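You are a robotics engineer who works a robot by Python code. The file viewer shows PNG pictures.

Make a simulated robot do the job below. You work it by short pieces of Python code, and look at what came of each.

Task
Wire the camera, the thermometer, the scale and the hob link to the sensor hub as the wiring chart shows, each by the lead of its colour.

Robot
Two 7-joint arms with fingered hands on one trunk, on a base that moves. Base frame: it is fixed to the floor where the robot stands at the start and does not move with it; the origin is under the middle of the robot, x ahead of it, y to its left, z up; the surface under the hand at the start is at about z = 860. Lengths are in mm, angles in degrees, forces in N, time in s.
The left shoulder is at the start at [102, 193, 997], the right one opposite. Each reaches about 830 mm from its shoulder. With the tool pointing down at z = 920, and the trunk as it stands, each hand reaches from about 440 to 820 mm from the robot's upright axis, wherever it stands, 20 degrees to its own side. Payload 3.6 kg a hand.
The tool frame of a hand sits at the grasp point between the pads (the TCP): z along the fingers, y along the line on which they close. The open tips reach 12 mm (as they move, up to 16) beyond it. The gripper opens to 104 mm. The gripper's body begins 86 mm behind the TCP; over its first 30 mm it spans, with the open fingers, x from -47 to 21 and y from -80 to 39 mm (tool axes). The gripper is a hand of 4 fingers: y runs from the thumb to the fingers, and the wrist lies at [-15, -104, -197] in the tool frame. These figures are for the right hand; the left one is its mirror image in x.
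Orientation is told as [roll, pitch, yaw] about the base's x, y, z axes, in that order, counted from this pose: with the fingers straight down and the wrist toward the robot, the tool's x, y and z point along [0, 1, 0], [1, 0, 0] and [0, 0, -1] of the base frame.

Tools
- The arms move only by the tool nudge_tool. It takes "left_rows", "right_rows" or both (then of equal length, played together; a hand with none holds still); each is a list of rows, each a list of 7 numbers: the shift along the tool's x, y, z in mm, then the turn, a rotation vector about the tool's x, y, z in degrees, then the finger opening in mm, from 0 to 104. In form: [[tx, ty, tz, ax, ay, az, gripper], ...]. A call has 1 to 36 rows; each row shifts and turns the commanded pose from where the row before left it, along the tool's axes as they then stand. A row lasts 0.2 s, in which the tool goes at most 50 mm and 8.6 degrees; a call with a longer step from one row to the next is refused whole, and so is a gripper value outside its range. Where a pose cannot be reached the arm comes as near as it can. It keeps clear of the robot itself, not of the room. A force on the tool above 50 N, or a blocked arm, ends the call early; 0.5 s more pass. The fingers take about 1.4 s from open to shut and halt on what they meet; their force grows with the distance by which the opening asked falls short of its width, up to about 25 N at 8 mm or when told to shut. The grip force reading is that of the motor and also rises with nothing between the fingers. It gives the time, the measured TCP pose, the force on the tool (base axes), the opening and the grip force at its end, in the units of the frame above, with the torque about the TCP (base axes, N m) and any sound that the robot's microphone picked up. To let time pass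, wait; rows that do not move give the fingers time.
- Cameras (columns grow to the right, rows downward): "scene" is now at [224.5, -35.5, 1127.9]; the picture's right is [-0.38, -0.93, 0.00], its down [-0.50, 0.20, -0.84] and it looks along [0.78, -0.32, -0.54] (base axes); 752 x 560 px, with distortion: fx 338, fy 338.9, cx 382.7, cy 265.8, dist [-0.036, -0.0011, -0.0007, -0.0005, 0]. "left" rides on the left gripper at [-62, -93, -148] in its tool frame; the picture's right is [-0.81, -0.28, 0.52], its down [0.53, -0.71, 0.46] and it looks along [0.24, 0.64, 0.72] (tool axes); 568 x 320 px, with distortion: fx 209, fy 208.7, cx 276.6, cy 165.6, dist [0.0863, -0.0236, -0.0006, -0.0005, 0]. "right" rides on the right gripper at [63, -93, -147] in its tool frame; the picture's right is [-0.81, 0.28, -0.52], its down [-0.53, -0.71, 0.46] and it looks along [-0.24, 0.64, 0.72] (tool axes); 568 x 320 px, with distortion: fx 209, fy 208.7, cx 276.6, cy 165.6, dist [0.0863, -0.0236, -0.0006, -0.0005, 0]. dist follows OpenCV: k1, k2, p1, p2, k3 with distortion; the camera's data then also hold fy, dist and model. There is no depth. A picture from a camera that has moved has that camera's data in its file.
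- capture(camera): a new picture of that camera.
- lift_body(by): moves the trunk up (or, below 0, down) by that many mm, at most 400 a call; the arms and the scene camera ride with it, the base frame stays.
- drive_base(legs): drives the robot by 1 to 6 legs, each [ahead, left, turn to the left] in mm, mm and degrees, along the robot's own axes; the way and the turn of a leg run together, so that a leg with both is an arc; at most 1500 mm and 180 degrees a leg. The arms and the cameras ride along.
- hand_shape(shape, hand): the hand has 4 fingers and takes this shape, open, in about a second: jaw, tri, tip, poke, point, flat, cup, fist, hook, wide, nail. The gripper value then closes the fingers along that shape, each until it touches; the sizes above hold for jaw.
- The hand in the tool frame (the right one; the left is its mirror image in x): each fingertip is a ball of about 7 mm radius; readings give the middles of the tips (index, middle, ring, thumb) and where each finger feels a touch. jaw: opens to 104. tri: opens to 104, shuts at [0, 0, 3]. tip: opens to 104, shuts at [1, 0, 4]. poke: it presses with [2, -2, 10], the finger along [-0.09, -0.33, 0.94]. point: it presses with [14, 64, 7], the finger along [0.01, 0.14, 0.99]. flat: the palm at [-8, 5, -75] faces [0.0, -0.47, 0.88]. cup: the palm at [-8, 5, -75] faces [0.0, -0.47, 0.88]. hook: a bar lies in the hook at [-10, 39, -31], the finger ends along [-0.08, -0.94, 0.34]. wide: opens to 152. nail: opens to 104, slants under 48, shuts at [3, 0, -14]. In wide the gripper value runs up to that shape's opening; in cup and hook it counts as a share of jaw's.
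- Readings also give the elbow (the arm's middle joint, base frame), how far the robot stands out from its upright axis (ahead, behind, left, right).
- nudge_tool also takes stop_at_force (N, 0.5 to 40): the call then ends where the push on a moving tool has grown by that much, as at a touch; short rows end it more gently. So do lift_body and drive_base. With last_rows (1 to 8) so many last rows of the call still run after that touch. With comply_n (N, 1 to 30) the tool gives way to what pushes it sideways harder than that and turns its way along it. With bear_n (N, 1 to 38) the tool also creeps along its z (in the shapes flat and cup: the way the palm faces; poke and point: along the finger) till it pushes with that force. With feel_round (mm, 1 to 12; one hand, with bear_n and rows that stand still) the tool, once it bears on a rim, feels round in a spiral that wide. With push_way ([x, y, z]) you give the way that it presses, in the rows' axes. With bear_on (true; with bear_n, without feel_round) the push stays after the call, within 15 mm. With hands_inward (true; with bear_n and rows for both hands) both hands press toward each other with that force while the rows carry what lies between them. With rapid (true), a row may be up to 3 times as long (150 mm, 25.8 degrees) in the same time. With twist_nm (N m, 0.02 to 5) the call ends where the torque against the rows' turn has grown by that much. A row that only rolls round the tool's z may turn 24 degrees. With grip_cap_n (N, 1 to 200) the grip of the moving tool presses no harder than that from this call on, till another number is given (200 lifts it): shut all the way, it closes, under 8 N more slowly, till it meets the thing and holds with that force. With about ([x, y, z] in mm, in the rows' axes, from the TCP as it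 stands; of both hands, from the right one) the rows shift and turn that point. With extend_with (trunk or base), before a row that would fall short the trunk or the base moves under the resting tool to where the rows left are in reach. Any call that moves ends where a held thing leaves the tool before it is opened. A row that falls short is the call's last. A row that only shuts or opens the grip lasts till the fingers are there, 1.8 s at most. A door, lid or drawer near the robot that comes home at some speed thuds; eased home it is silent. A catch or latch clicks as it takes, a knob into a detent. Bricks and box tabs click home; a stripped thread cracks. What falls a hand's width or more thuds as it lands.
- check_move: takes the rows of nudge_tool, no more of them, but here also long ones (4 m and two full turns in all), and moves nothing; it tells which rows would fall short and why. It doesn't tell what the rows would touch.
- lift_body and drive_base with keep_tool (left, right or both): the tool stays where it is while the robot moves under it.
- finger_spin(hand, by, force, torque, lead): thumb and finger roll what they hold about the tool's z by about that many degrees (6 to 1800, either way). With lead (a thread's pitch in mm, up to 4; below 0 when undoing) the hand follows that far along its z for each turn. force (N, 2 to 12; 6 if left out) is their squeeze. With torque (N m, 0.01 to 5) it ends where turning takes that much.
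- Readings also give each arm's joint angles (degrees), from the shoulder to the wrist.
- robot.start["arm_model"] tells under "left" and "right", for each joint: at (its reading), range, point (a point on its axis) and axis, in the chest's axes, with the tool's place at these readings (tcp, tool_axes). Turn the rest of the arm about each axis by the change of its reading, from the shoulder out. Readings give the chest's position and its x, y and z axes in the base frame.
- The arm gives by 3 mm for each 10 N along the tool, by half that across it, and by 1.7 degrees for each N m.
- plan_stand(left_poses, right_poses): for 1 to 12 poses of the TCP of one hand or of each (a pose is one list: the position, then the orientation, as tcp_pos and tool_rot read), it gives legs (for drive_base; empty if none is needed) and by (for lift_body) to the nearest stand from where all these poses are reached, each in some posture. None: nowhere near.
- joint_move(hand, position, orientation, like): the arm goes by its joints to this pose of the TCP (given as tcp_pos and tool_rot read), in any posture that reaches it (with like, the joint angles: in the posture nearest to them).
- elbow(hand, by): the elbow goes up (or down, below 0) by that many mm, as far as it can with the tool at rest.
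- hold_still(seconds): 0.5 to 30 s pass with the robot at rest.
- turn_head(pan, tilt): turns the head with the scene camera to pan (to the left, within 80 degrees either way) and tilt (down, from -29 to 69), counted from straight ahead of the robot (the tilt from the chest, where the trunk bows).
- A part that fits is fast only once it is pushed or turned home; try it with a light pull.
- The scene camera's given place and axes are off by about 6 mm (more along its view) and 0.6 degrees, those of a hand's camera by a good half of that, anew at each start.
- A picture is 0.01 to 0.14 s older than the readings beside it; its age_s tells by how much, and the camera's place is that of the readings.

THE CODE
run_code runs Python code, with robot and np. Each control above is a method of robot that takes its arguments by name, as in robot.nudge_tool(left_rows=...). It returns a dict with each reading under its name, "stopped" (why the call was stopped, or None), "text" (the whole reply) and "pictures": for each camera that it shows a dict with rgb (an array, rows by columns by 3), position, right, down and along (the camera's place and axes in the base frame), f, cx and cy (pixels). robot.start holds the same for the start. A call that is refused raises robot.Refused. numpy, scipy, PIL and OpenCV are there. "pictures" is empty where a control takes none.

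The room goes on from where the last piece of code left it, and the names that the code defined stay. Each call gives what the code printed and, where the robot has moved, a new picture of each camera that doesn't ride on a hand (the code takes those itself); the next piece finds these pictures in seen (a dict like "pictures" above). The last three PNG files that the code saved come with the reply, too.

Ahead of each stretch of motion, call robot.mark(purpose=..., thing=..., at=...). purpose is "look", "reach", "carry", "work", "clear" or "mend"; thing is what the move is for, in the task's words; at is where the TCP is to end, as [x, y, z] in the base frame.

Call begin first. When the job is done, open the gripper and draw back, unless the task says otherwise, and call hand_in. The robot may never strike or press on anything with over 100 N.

Request:
begin()

```text
The code runs in /workdir/runs/start0.
time: 0.0
left_tcp_pos: [555.3, 76.2, 1146.1]
left_tool_rot: [0.0, 0.0, 0.0]
left_wrist_force: [0.5, 0.4, 0.2]
left_wrist_torque: [0.0, 0.01, 0.01]
left_width: 104.0
left_grip_force: 0.1
left_shape: jaw
left_fingertips: [[-6.1, 57.8, 2.8], [11.3, 59.1, 4.0], [28.0, 60.0, -0.2], [0.1, -58.9, 2.4]]
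left_joint angles: [152.8, 20.2, -56.7, 78.2, 71.2, -115.2, 50.4]
left_elbow: [369.1, 278.1, 1140.1]
right_tcp_pos: [397.7, -413.7, 1123.5]
right_tool_rot: [0.0, -0.1, 0.0]
right_wrist_force: [-0.7, -0.7, 0.4]
right_wrist_torque: [0.0, 0.02, -0.01]
right_width: 103.5
right_grip_force: 0.2
right_shape: jaw
right_fingertips: [[5.9, 57.6, 2.6], [-10.8, 58.7, 3.8], [-27.8, 58.8, 0.3], [0.1, -60.0, 1.5]]
right_joint angles: [50.2, 108.1, 36.6, 96.1, 107.6, -98.3, 16.7]
right_elbow: [99.7, -483.0, 1115.5]
trunk travel left (down, up): [-225.0, 311.0]
robot x, y, heading: [-3.0, -1.6, -0.0]
stands out: [632.0, 294.0, 356.0, 551.0]
chest position: [86.0, -1.1, 1009.5]
chest axes: [[0.7872, 0.0, -0.6167], [0.0, 1.0, 0.0], [0.6167, 0.0, 0.7872]]
head pan, tilt: [-22.1, 32.9]
at 0 s; pictures: scene
```

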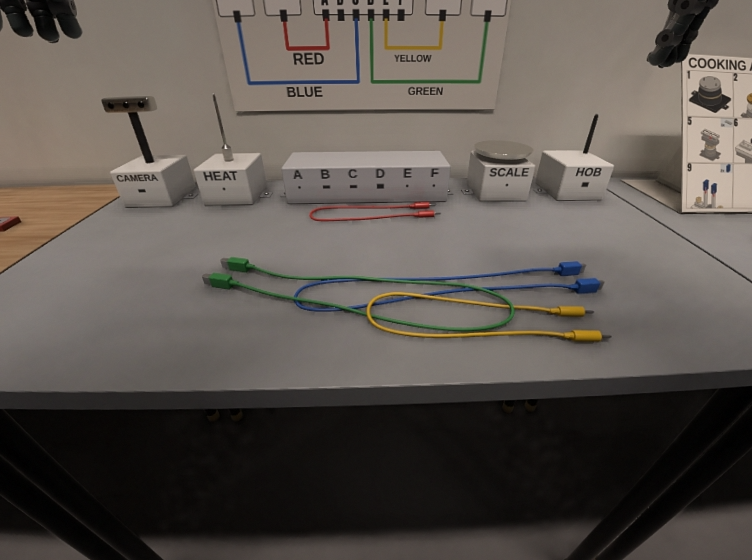

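```python
import numpy as np, json
from PIL import Image
s=robot.start
print(s.keys())
for k,v in s.items():
    if k not in('pictures','text'): print(k,v)
p=s['pictures']
for k,v in p.items(): print(k,{a:b for a,b in v.items() if a!='rgb'})
for c in ['left','right']:
    r=robot.capture(camera=c)
    pc=r['pictures'][c]
    print({a:b for a,b in pc.items() if a!='rgb'})
    Image.fromarray(pc['rgb']).resize((1136,640),Image.LANCZOS).save(c+'.png')
Image.fromarray(p['scene']['rgb']).resize((1504,1120),Image.LANCZOS).save('scene.png')
```

```text
dict_keys(['stopped', 'text', 'time', 'left_tcp_pos', 'left_tool_rot', 'left_wrist_force', 'left_wrist_torque', 'left_width', 'left_grip_force', 'left_shape', 'left_fingertips', 'left_joint angles', 'left_elbow', 'right_tcp_pos', 'right_tool_rot', 'right_wrist_force', 'right_wrist_torque', 'right_width', 'right_grip_force', 'right_shape', 'right_fingertips', 'right_joint angles', 'right_elbow', 'trunk travel left (down, up)', 'robot x, y, heading', 'stands out', 'chest position', 'chest axes', 'head pan, tilt', 'pictures', 'arm_model'])
stopped None
time 0.0
left_tcp_pos [555.3, 76.2, 1146.1]
left_tool_rot [0.0, 0.0, 0.0]
left_wrist_force [0.5, 0.4, 0.2]
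left_wrist_torque [0.0, 0.01, 0.01]
left_width 104.0
left_grip_force 0.1
left_shape jaw
left_fingertips [[-6.1, 57.8, 2.8], [11.3, 59.1, 4.0], [28.0, 60.0, -0.2], [0.1, -58.9, 2.4]]
left_joint angles [152.8, 20.2, -56.7, 78.2, 71.2, -115.2, 50.4]
left_elbow [369.1, 278.1, 1140.1]
right_tcp_pos [397.7, -413.7, 1123.5]
right_tool_rot [0.0, -0.1, 0.0]
right_wrist_force [-0.7, -0.7, 0.4]
right_wrist_torque [0.0, 0.02, -0.01]
right_width 103.5
right_grip_force 0.2
right_shape jaw
right_fingertips [[5.9, 57.6, 2.6], [-10.8, 58.7, 3.8], [-27.8, 58.8, 0.3], [0.1, -60.0, 1.5]]
right_joint angles [50.2, 108.1, 36.6, 96.1, 107.6, -98.3, 16.7]
right_elbow [99.7, -483.0, 1115.5]
trunk travel left (down, up) [-225.0, 311.0]
robot x, y, heading [-3.0, -1.6, -0.0]
stands out [632.0, 294.0, 356.0, 551.0]
chest position [86.0, -1.1, 1009.5]
chest axes [[0.7872, 0.0, -0.6167], [0.0, 1.0, 0.0], [0.6167, 0.0, 0.7872]]
head pan, tilt [-22.1, 32.9]
arm_model {'left': {'at': [152.84, 20.15, -56.67, 78.19, 71.18, -115.17, 50.39], 'range': [[-66.0, 170.0], [-23.0, 147.0], [-147.0, 147.0], [2.0, 144.0], [-164.0, 164.0], [-115.0, 115.0], [-172.0, 172.0]], 'point': [[20.0, 124.6, 0.0], [20.0, 192.6, 0.0], [60.1, 224.8, 78.2], [143.3, 277.2, 275.4], [133.5, 227.5, 357.7], [82.1, 90.9, 488.3], [135.3, 90.9, 474.2]], 'axis': [[0.0, -1.0, 0.0], [-0.8898, 0.0, 0.4564], [-0.4285, -0.3445, -0.8353], [0.8298, -0.5158, -0.213], [0.2621, 0.6973, -0.6671], [-0.1985, -0.6376, -0.7444], [-0.9662, -0.0001, 0.2577]], 'slides': [False, False, False, False, False, False, False], 'tcp': [286.0, 75.9, 397.4], 'tool_axes': [[-0.0001, 1.0, 0.0], [0.7873, 0.0, 0.6166], [0.6166, 0.0, -0.7873]]}, 'right': {'at': [50.15, 108.09, 36.58, 96.07, 107.59, -98.32, 16.72], 'range': [[-66.0, 170.0], [-23.0, 147.0], [-147.0, 147.0],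 [2.0, 144.0], [-164.0, 164.0], [-115.0, 115.0], [-172.0, 172.0]], 'point': [[20.0, -124.6, 0.0], [20.0, -192.6, 0.0], [-2.3, -281.6, 18.6], [-52.0, -483.8, 90.6], [-49.1, -484.6, 187.2], [-28.6, -428.9, 373.9], [24.5, -428.9, 359.7]], 'axis': [[0.0, -1.0, 0.0], [-0.6408, 0.0, -0.7677], [-0.2384, -0.9506, 0.1989], [-0.9679, 0.2493, 0.0316], [0.1044, 0.2844, 0.953], [0.0745, -0.9578, 0.2777], [0.9662, 0.0004, -0.2579]], 'slides': [False, False, False, False, False, False, False], 'tcp': [175.2, -413.8, 283.0], 'tool_axes': [[-0.0003, 1.0, 0.0003], [0.7874, 0.0, 0.6164], [0.6164, 0.0005, -0.7874]]}}
scene {'position': array([ 224.5,  -35.5, 1127.9]), 'right': array([-0.377 , -0.9262,  0.    ]), 'down': array([-0.5027,  0.2046, -0.8399]), 'along': array([ 0.778 , -0.3166, -0.5427]), 'f': 338.0, 'cx': 382.7, 'cy': 265.8, 'fy': 338.9, 'dist': array([-0.036 , -0.0011, -0.0007, -0.0005,  0.    ]), 'model': 'radial', 'age_s': 0.016}
right {'position': array([ 305. , -352.1, 1271. ]), 'right': array([ 0.2739, -0.8114,  0.5164]), 'down': array([-0.7132, -0.5316, -0.4569]), 'along': array([ 0.6453, -0.2431, -0.7243]), 'f': 209.0, 'cx': 276.6, 'cy': 165.6, 'fy': 208.7, 'dist': array([ 0.0863, -0.0236, -0.0006, -0.0005,  0.    ]), 'model': 'radial', 'age_s': 0.018}
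left {'position': array([ 464.9,   13.8, 1294.9]), 'right': array([-0.2763, -0.81  , -0.5174]), 'down': array([-0.7126,  0.5339, -0.4551]), 'along': array([ 0.6448,  0.243 , -0.7247]), 'f': 209.0, 'cx': 276.6, 'cy': 165.6, 'fy': 208.7, 'dist': array([ 0.0863, -0.0236, -0.0006, -0.0005,  0.    ]), 'model': 'radial', 'age_s': 0.017}
{'position': array([ 464.9,   13.8, 1294.9]), 'right': array([-0.2763, -0.81  , -0.5174]), 'down': array([-0.7126,  0.5339, -0.4551]), 'along': array([ 0.6448,  0.243 , -0.7247]), 'f': 209.0, 'cx': 276.6, 'cy': 165.6, 'fy': 208.7, 'dist': array([ 0.0863, -0.0236, -0.0006, -0.0005,  0.    ]), 'model': 'radial', 'age_s': 0.017}
{'position': array([ 305. , -352.1, 1271. ]), 'right': array([ 0.2739, -0.8114,  0.5164]), 'down': array([-0.7132, -0.5316, -0.4569]), 'along': array([ 0.6453, -0.2431, -0.7243]), 'f': 209.0, 'cx': 276.6, 'cy': 165.6, 'fy': 208.7, 'dist': array([ 0.0863, -0.0236, -0.0006, -0.0005,  0.    ]), 'model': 'radial', 'age_s': 0.018}
at 0 s; pictures: left.png, right.png, scene.png
```

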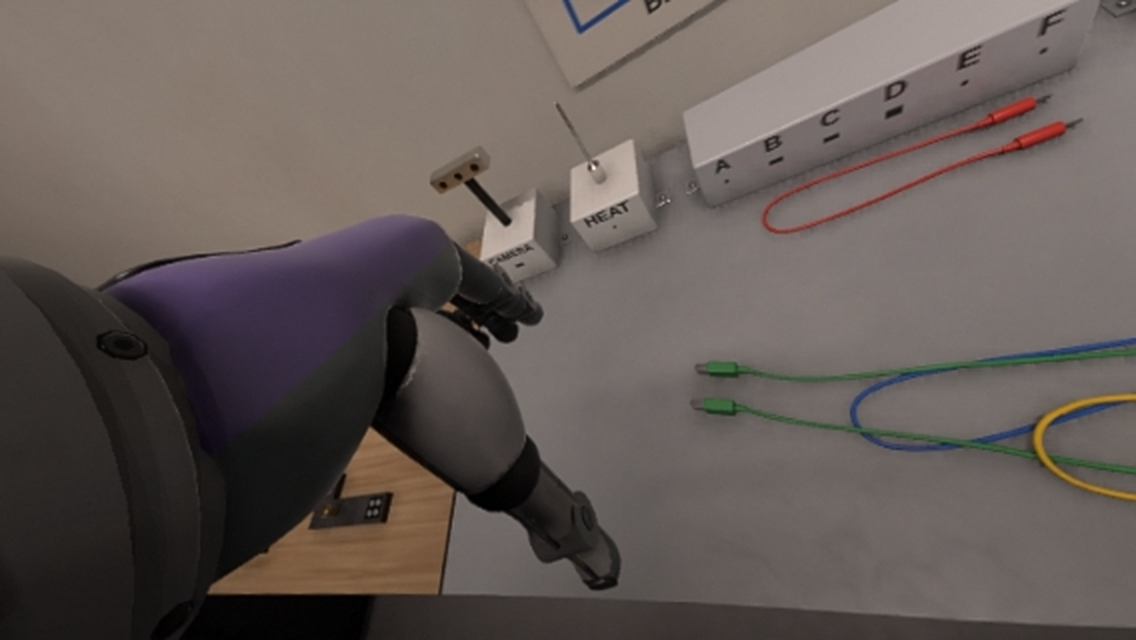

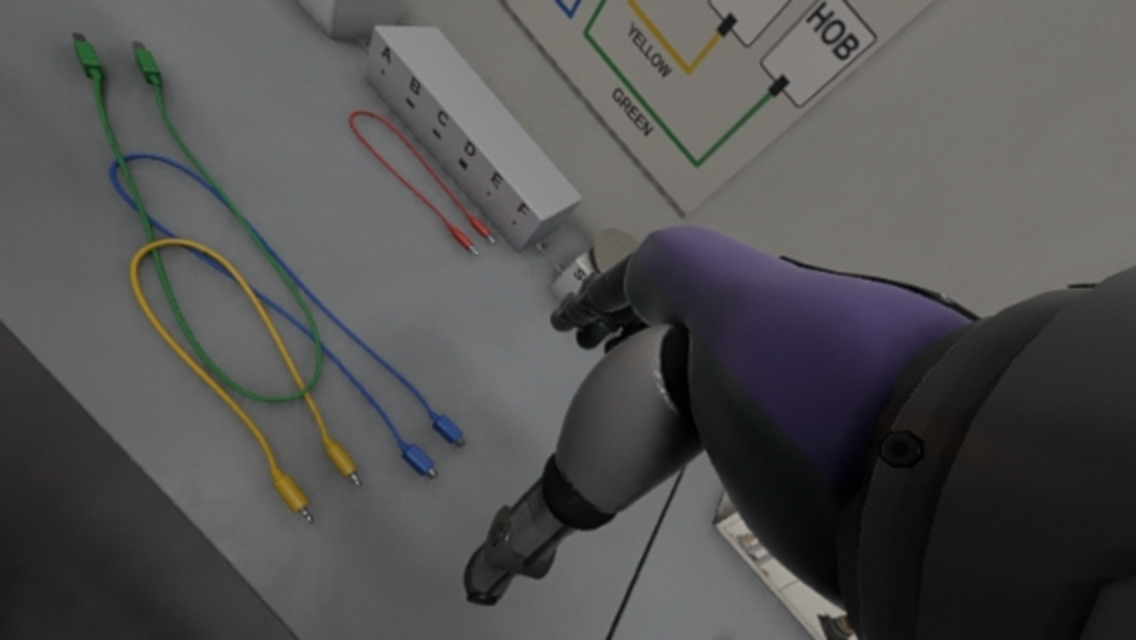

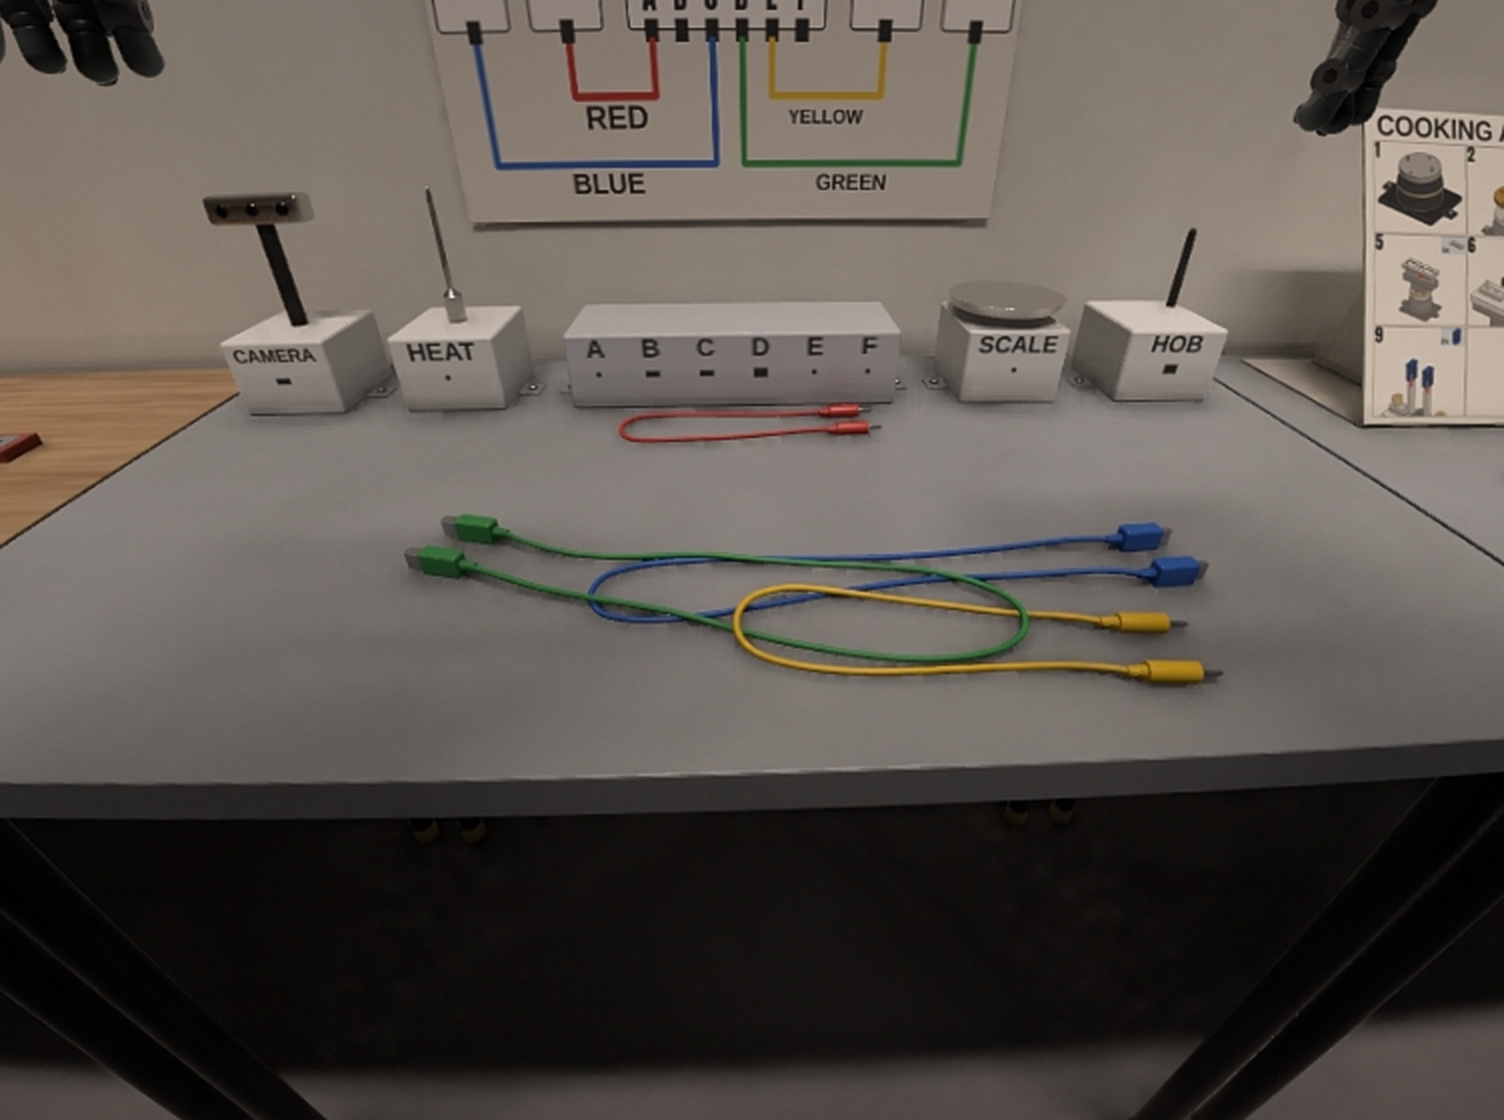

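```python
S0=robot.start['pictures']['scene']
L0=robot.capture(camera='left')['pictures']['left']
R0=robot.capture(camera='right')['pictures']['right']
robot.mark(purpose='look',thing='wiring chart',at=[397.7,-413.7,1123.5])
r=robot.turn_head(pan=-22.1,tilt=15)
print(r['text'])
S1=robot.capture(camera='scene')['pictures']['scene']
print({a:b for a,b in S1.items() if a!='rgb'})
Image.fromarray(S1['rgb']).resize((1504,1120),Image.LANCZOS).save('scene.png')
```

```text
time: 1.2
left_tcp_pos: [555.3, 76.3, 1146.1]
left_tool_rot: [0.0, 0.0, 0.0]
left_wrist_force: [-0.1, 0.6, -0.1]
left_wrist_torque: [0.02, -0.02, 0.0]
left_width: 104.0
left_grip_force: 0.2
left_shape: jaw
left_fingertips: [[-6.1, 57.8, 2.8], [11.3, 59.1, 4.0], [28.0, 60.0, -0.2], [0.1, -58.9, 2.4]]
left_joint angles: [152.8, 20.2, -56.7, 78.2, 71.2, -115.2, 50.4]
left_elbow: [369.1, 278.1, 1140.1]
right_tcp_pos: [397.7, -413.7, 1123.5]
right_tool_rot: [0.0, -0.1, 0.0]
right_wrist_force: [-0.6, 0.0, 0.3]
right_wrist_torque: [0.01, -0.01, -0.04]
right_width: 103.5
right_grip_force: 0.0
right_shape: jaw
right_fingertips: [[5.9, 57.6, 2.6], [-10.8, 58.7, 3.8], [-27.8, 58.8, 0.3], [0.1, -60.0, 1.5]]
right_joint angles: [50.2, 108.1, 36.6, 96.1, 107.6, -98.3, 16.7]
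right_elbow: [99.7, -483.0, 1115.5]
trunk travel left (down, up): [-225.0, 311.0]
robot x, y, heading: [-3.0, -1.6, -0.0]
stands out: [632.0, 294.0, 356.0, 551.0]
chest position: [86.0, -1.1, 1009.5]
chest axes: [[0.7872, 0.0, -0.6166], [0.0, 1.0, 0.0], [0.6166, 0.0, 0.7872]]
head pan, tilt: [-22.1, 15.0]
{'position': array([ 229.1,  -37.4, 1158.3]), 'right': array([-0.377 , -0.9262,  0.    ]), 'down': array([-0.239 ,  0.0973, -0.9661]), 'along': array([ 0.8948, -0.3642, -0.2581]), 'f': 338.0, 'cx': 382.7, 'cy': 265.8, 'fy': 338.9, 'dist': array([-0.036 , -0.0011, -0.0007, -0.0005,  0.    ]), 'model': 'radial', 'age_s': 0.03}
at 1 s; pictures: scene, scene.png
```

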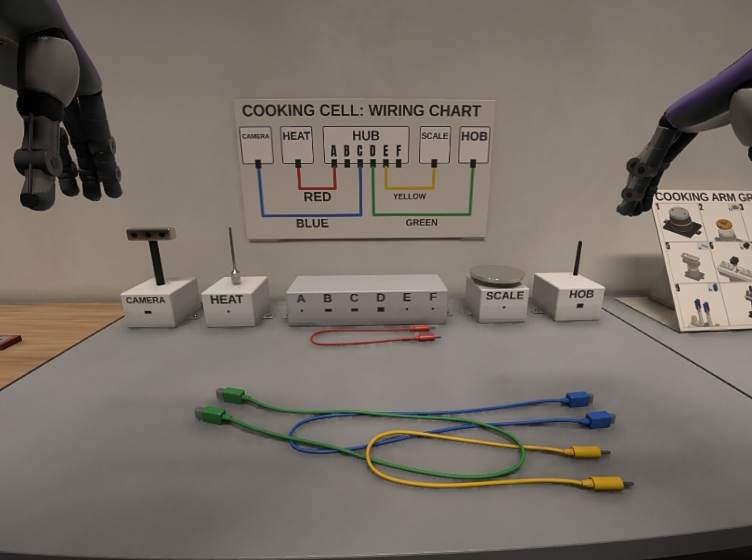

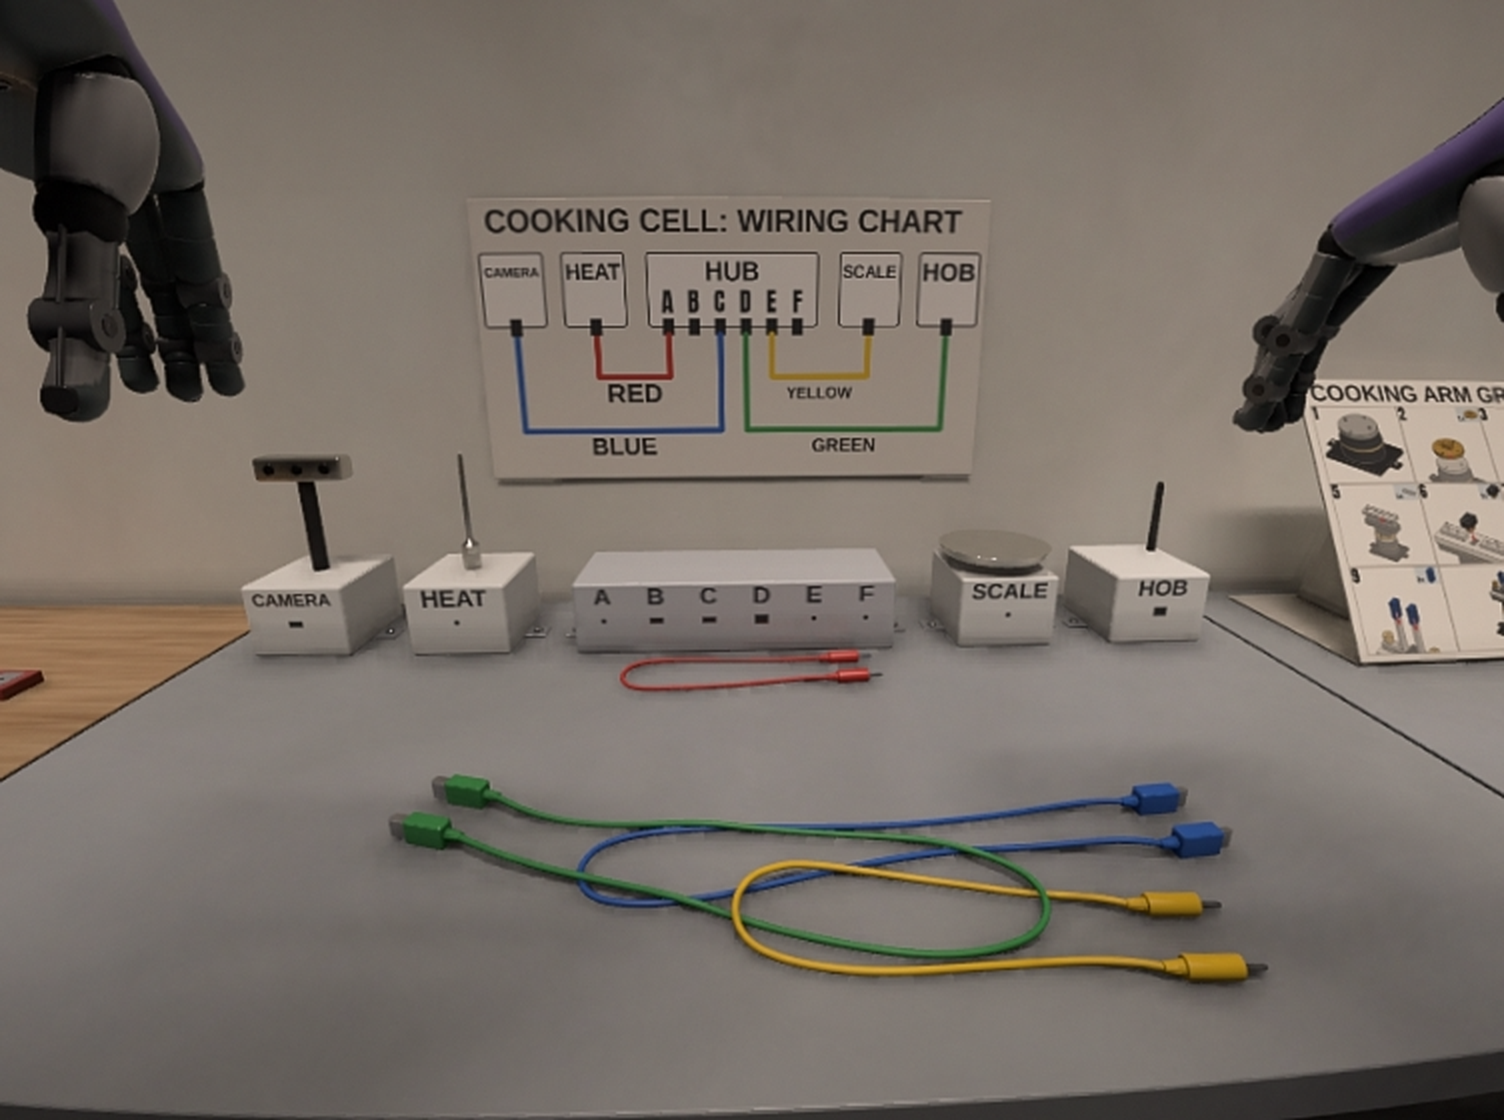

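```python
import cv2
from scipy.spatial.transform import Rotation as Rot
from scipy.optimize import least_squares
from PIL import ImageDraw
def KD(p): return np.array([[p['f'],0,p['cx']],[0,p['fy'],p['cy']],[0,0,1.]]),np.array(p['dist'],float)
def CR(p): return np.array([p['right'],p['down'],p['along']],float).T
def ray(p,uv):
    K,D=KD(p); n=cv2.undistortPointsIter(np.array([[uv]],float),K,D,None,None,(cv2.TERM_CRITERIA_COUNT|cv2.TERM_CRITERIA_EPS,50,1e-9))[0,0]
    d=CR(p)@np.array([n[0],n[1],1]); return np.array(p['position'],float),d/np.linalg.norm(d)
def proj(p,X):
    K,D=KD(p); X=np.atleast_2d(np.array(X,float)); c=(X-p['position'])@CR(p)
    return cv2.projectPoints(c.reshape(-1,1,3),np.zeros(3),np.zeros(3),K,D)[0].reshape(-1,2).squeeze()
def onz(p,uv,z):
    o,d=ray(p,uv); return o+d*(z-o[2])/d[2]
def tri(obs):
    A=np.zeros((3,3));b=np.zeros(3)
    for p,uv in obs:
        o,d=ray(p,uv);M=np.eye(3)-np.outer(d,d);A+=M;b+=M@o
    X=np.linalg.solve(A,b); return X,[np.round(proj(p,X)-uv,1) for p,uv in obs]
def crop(p,x0,y0,x1,y1,k=8,name=None,pts=None,gain=1.0,step=10):
    im=Image.fromarray(np.clip(p['rgb'].astype(float)*gain,0,255).astype(np.uint8)).crop((x0,y0,x1,y1)).resize(((x1-x0)*k,(y1-y0)*k),Image.BICUBIC)
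    d=ImageDraw.Draw(im)
    for x in range((x0//step+1)*step,x1,step):
        X=(x-x0+.5)*k; d.line([X,0,X,7],fill=(255,255,0)); d.text((X+2,6),str(x),fill=(255,255,0))
    for y in range((y0//step+1)*step,y1,step):
        Y=(y-y0+.5)*k; d.line([0,Y,7,Y],fill=(255,255,0)); d.text((9,Y-5),str(y),fill=(255,255,0))
    if pts is not None:
        for q in np.atleast_2d(pts):
            X=(q[0]-x0+.5)*k;Y=(q[1]-y0+.5)*k; d.line([X-4,Y,X+4,Y],fill=(0,255,255)); d.line([X,Y-4,X,Y+4],fill=(0,255,255))
    if name: im.save(name)
    return im
def stack(ims,name,horiz=False):
    if horiz:
        W=sum(i.width for i in ims);H=max(i.height for i in ims);o=Image.new('RGB',(W,H));x=0
        for i in ims:o.paste(i,(x,0));x+=i.width
    else:
        W=max(i.width for i in ims);H=sum(i.height for i in ims);o=Image.new('RGB',(W,H));y=0
        for i in ims:o.paste(i,(0,y));y+=i.height
    o.save(name)
stack([crop(S0,275,145,460,230,8),crop(S0,100,145,285,215,8),crop(S0,455,135,640,210,8)],'a.png')
stack([crop(S0,195,250,275,300,12,gain=1.4),crop(S0,540,255,620,350,12,gain=1.4)],'b.png')
stack([crop(L0,330,0,568,125,6,gain=1.3),crop(R0,160,0,320,135,6,gain=1.6)],'c.png')
```

```text
at 1 s; pictures: a.png, b.png, c.png
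```

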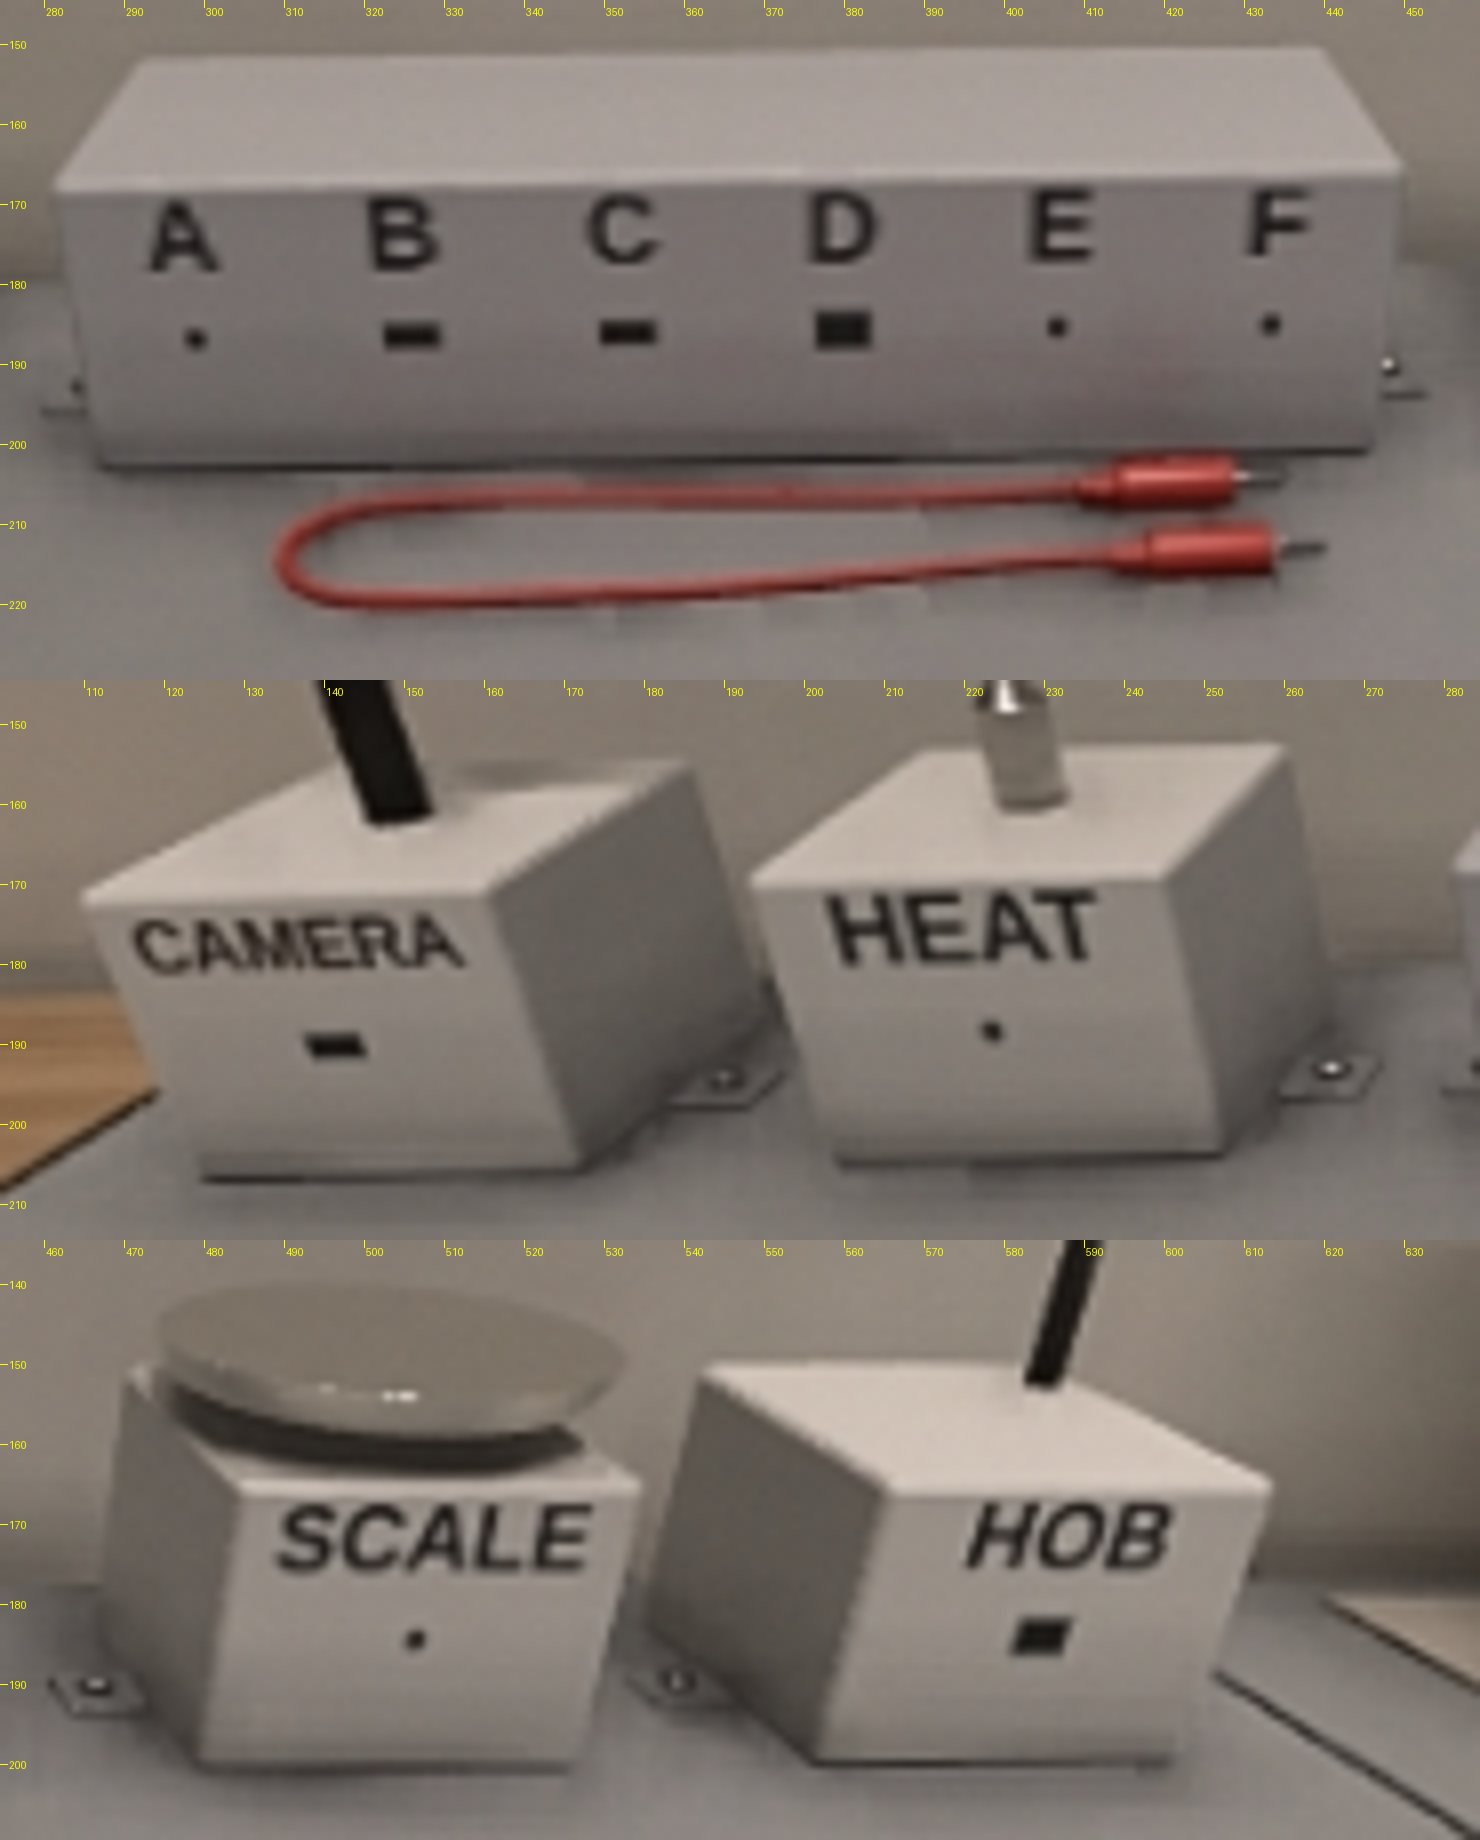

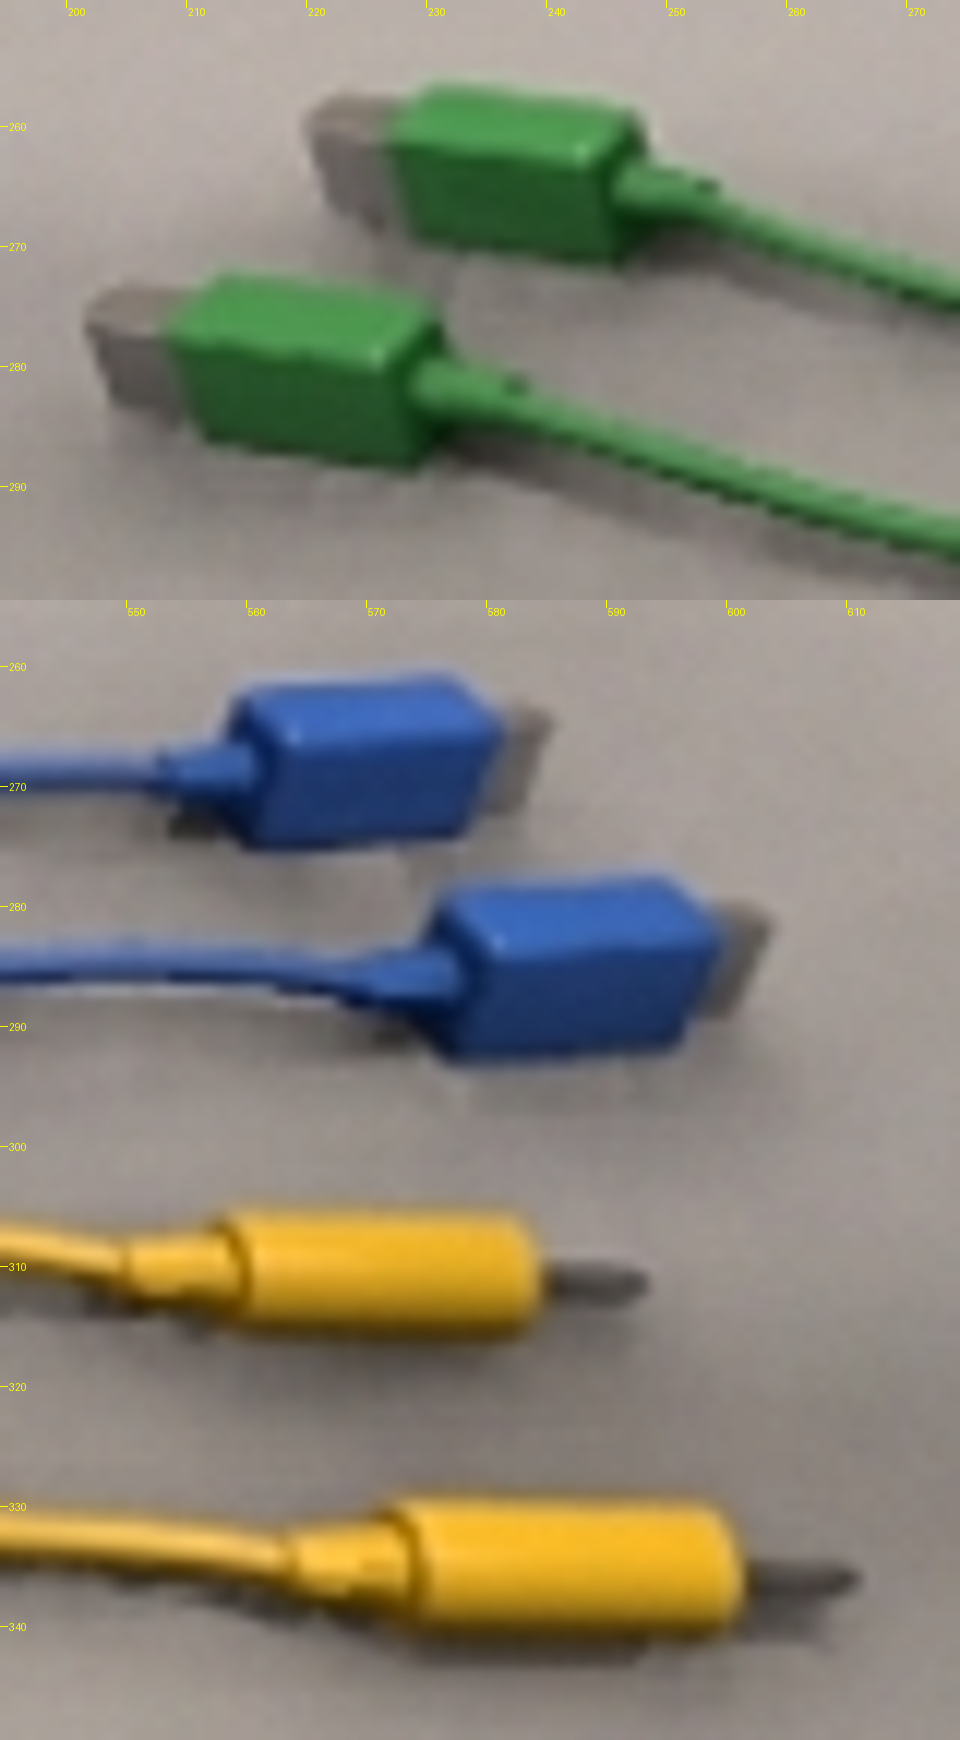

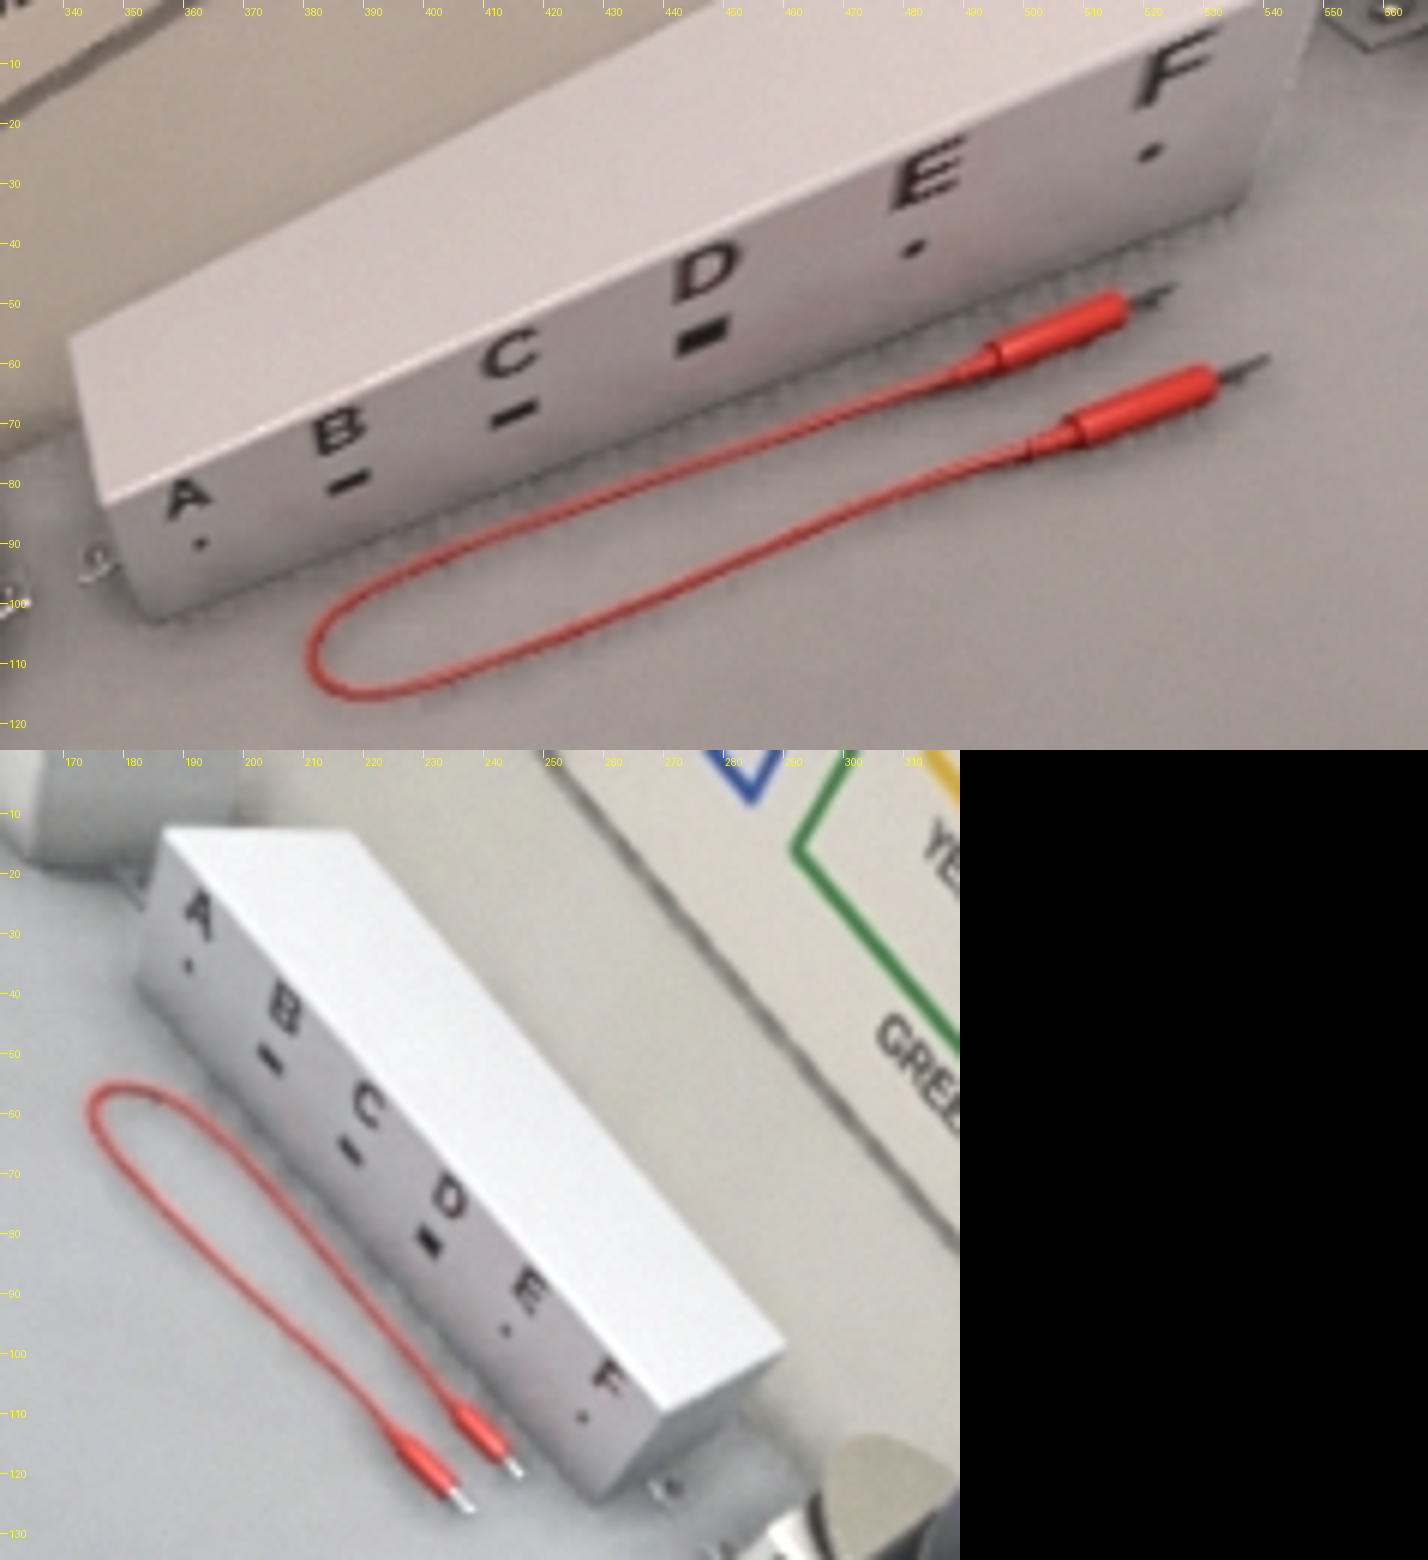

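```python
def blob(p,uv,r=4,ry=None):
    g=p['rgb'].astype(float).mean(2); ry=ry or r
    u,v=uv
    for it in range(3):
        x0,y0=int(round(u))-r,int(round(v))-ry
        w=g[y0:y0+2*ry+1,x0:x0+2*r+1]
        bg=np.median(np.r_[w[0],w[-1],w[:,0],w[:,-1]])
        m=np.clip(bg-w-0.12*(bg-w.min()),0,None)
        yy,xx=np.mgrid[y0:y0+2*ry+1,x0:x0+2*r+1]
        u,v=(m*xx).sum()/m.sum(),(m*yy).sum()/m.sum()
    return np.array([u,v])
g={'A':[(299,187),(302,310.5),(362.8,90),(191,35.5)],'B':[(326,186.5),(328,310),(387.5,80),(204.5,51)],'C':[(353,186),(354.5,310),(415,68.5),(218,66)],'D':[(380,185.7),(380.5,309.5),(446.5,55.5),(231,81.5)],'E':[(406.7,185.3),(407,309),(481.7,41),(243.7,96)],'F':[(433.3,185),(432.7,308.5),(521,25),(256.7,110.7)],
'cam':[(141.4,190.2),(147.5,312),(259.5,132.5),None],'heat':[(223.4,188.4),(228.3,311),(307,113.5),None],'scale':[(506.4,184.4),(503.7,307),None,None],'hob':[(584.7,184),(579.7,305.3),None,None]}
P0=[S0,S1,L0,R0]
OB={}
for k,v in g.items():
    o=[]
    for p,uv in zip(P0,v):
        if uv is None: continue
        rr=3 if k in('A','E','F','heat','scale') else 6
        b=blob(p,uv,rr,min(rr,4)); o.append((p,b))
    OB[k]=o
    X,e=tri(o); print(k,X.round(1),[np.round(b,1) for _,b in o],e)
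stack([crop(L0,335,170,385,215,16,gain=1.5),crop(R0,25,8,95,55,14,gain=1.8)],'a.png')
stack([crop(R0,125,195,245,270,12,gain=1.8)],'b.png')
stack([crop(S1,185,380,265,435,12,gain=1.4),crop(S1,555,385,640,500,10,gain=1.4)],'c.png')
```

```text
A [ 861.1 -123.6  901.5] [array([299., 187.]), array([301.5, 310.2]), array([362.9,  90.2]), array([190.8,  35.8])] [array([1.1, 1.5]), array([0.7, 0.8]), array([0.2, 1. ]), array([ 0.5, -3.1])]
B [ 842.  -171.7  902. ] [array([326. , 186.5]), array([327.9, 309.9]), array([387.7,  80. ]), array([203.9,  51.4])] [array([1.1, 1.5]), array([0.6, 0.8]), array([0.3, 1.3]), array([ 0.8, -3.1])]
C [ 825.3 -220.3  901.9] [array([353. , 186.1]), array([354.1, 309.4]), array([415.3,  68.6]), array([217.8,  66.2])] [array([1. , 1.4]), array([0.5, 0.8]), array([0.3, 0.9]), array([ 0.6, -2.6])]
D [ 806.7 -268.7  901.7] [array([379.9, 185.8]), array([380.3, 309. ]), array([446.6,  55.6]), array([230.5,  81.9])] [array([1. , 1.6]), array([0.6, 1.1]), array([0.6, 1.2]), array([ 1. , -3.2])]
E [ 789.3 -317.4  901.8] [array([406.7, 185.5]), array([406.4, 308.6]), array([481.9,  41. ]), array([243.8,  96.3])] [array([0.9, 1.6]), array([0.5, 1. ]), array([0.8, 1. ]), array([ 0.9, -2.9])]
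F [ 770.  -365.1  902. ] [array([433.3, 185.1]), array([432.4, 308.2]), array([521.2,  25. ]), array([255.9, 111.4])] [array([0.9, 1.8]), array([0.5, 1.3]), array([1.4, 1.3]), array([ 1.3, -3.4])]
cam [999.2 170.2 892.6] [array([141.4, 190.3]), array([147.5, 311.8]), array([256.4, 129.7])] [array([0.9, 0.6]), array([ 0.3, -0.9]), array([-0.4,  0.5])]
heat [910.2  11.9 904.2] [array([223.5, 188.5]), array([228., 311.]), array([307. , 113.1])] [array([0.9, 0. ]), array([ 0.4, -0.4]), array([-0.6,  0.7])]
scale [ 711.7 -489.7  909.9] [array([506.4, 184.6]), array([503.6, 306.9])] [array([ 0.3, -0. ]), array([-0.3,  0. ])]
hob [ 660.6 -639.5  908.9] [array([584.6, 184.1]), array([579.5, 305.2])] [array([0.3, 0. ]), array([-0.3, -0. ])]
at 1 s; pictures: a.png, b.png, c.png
```

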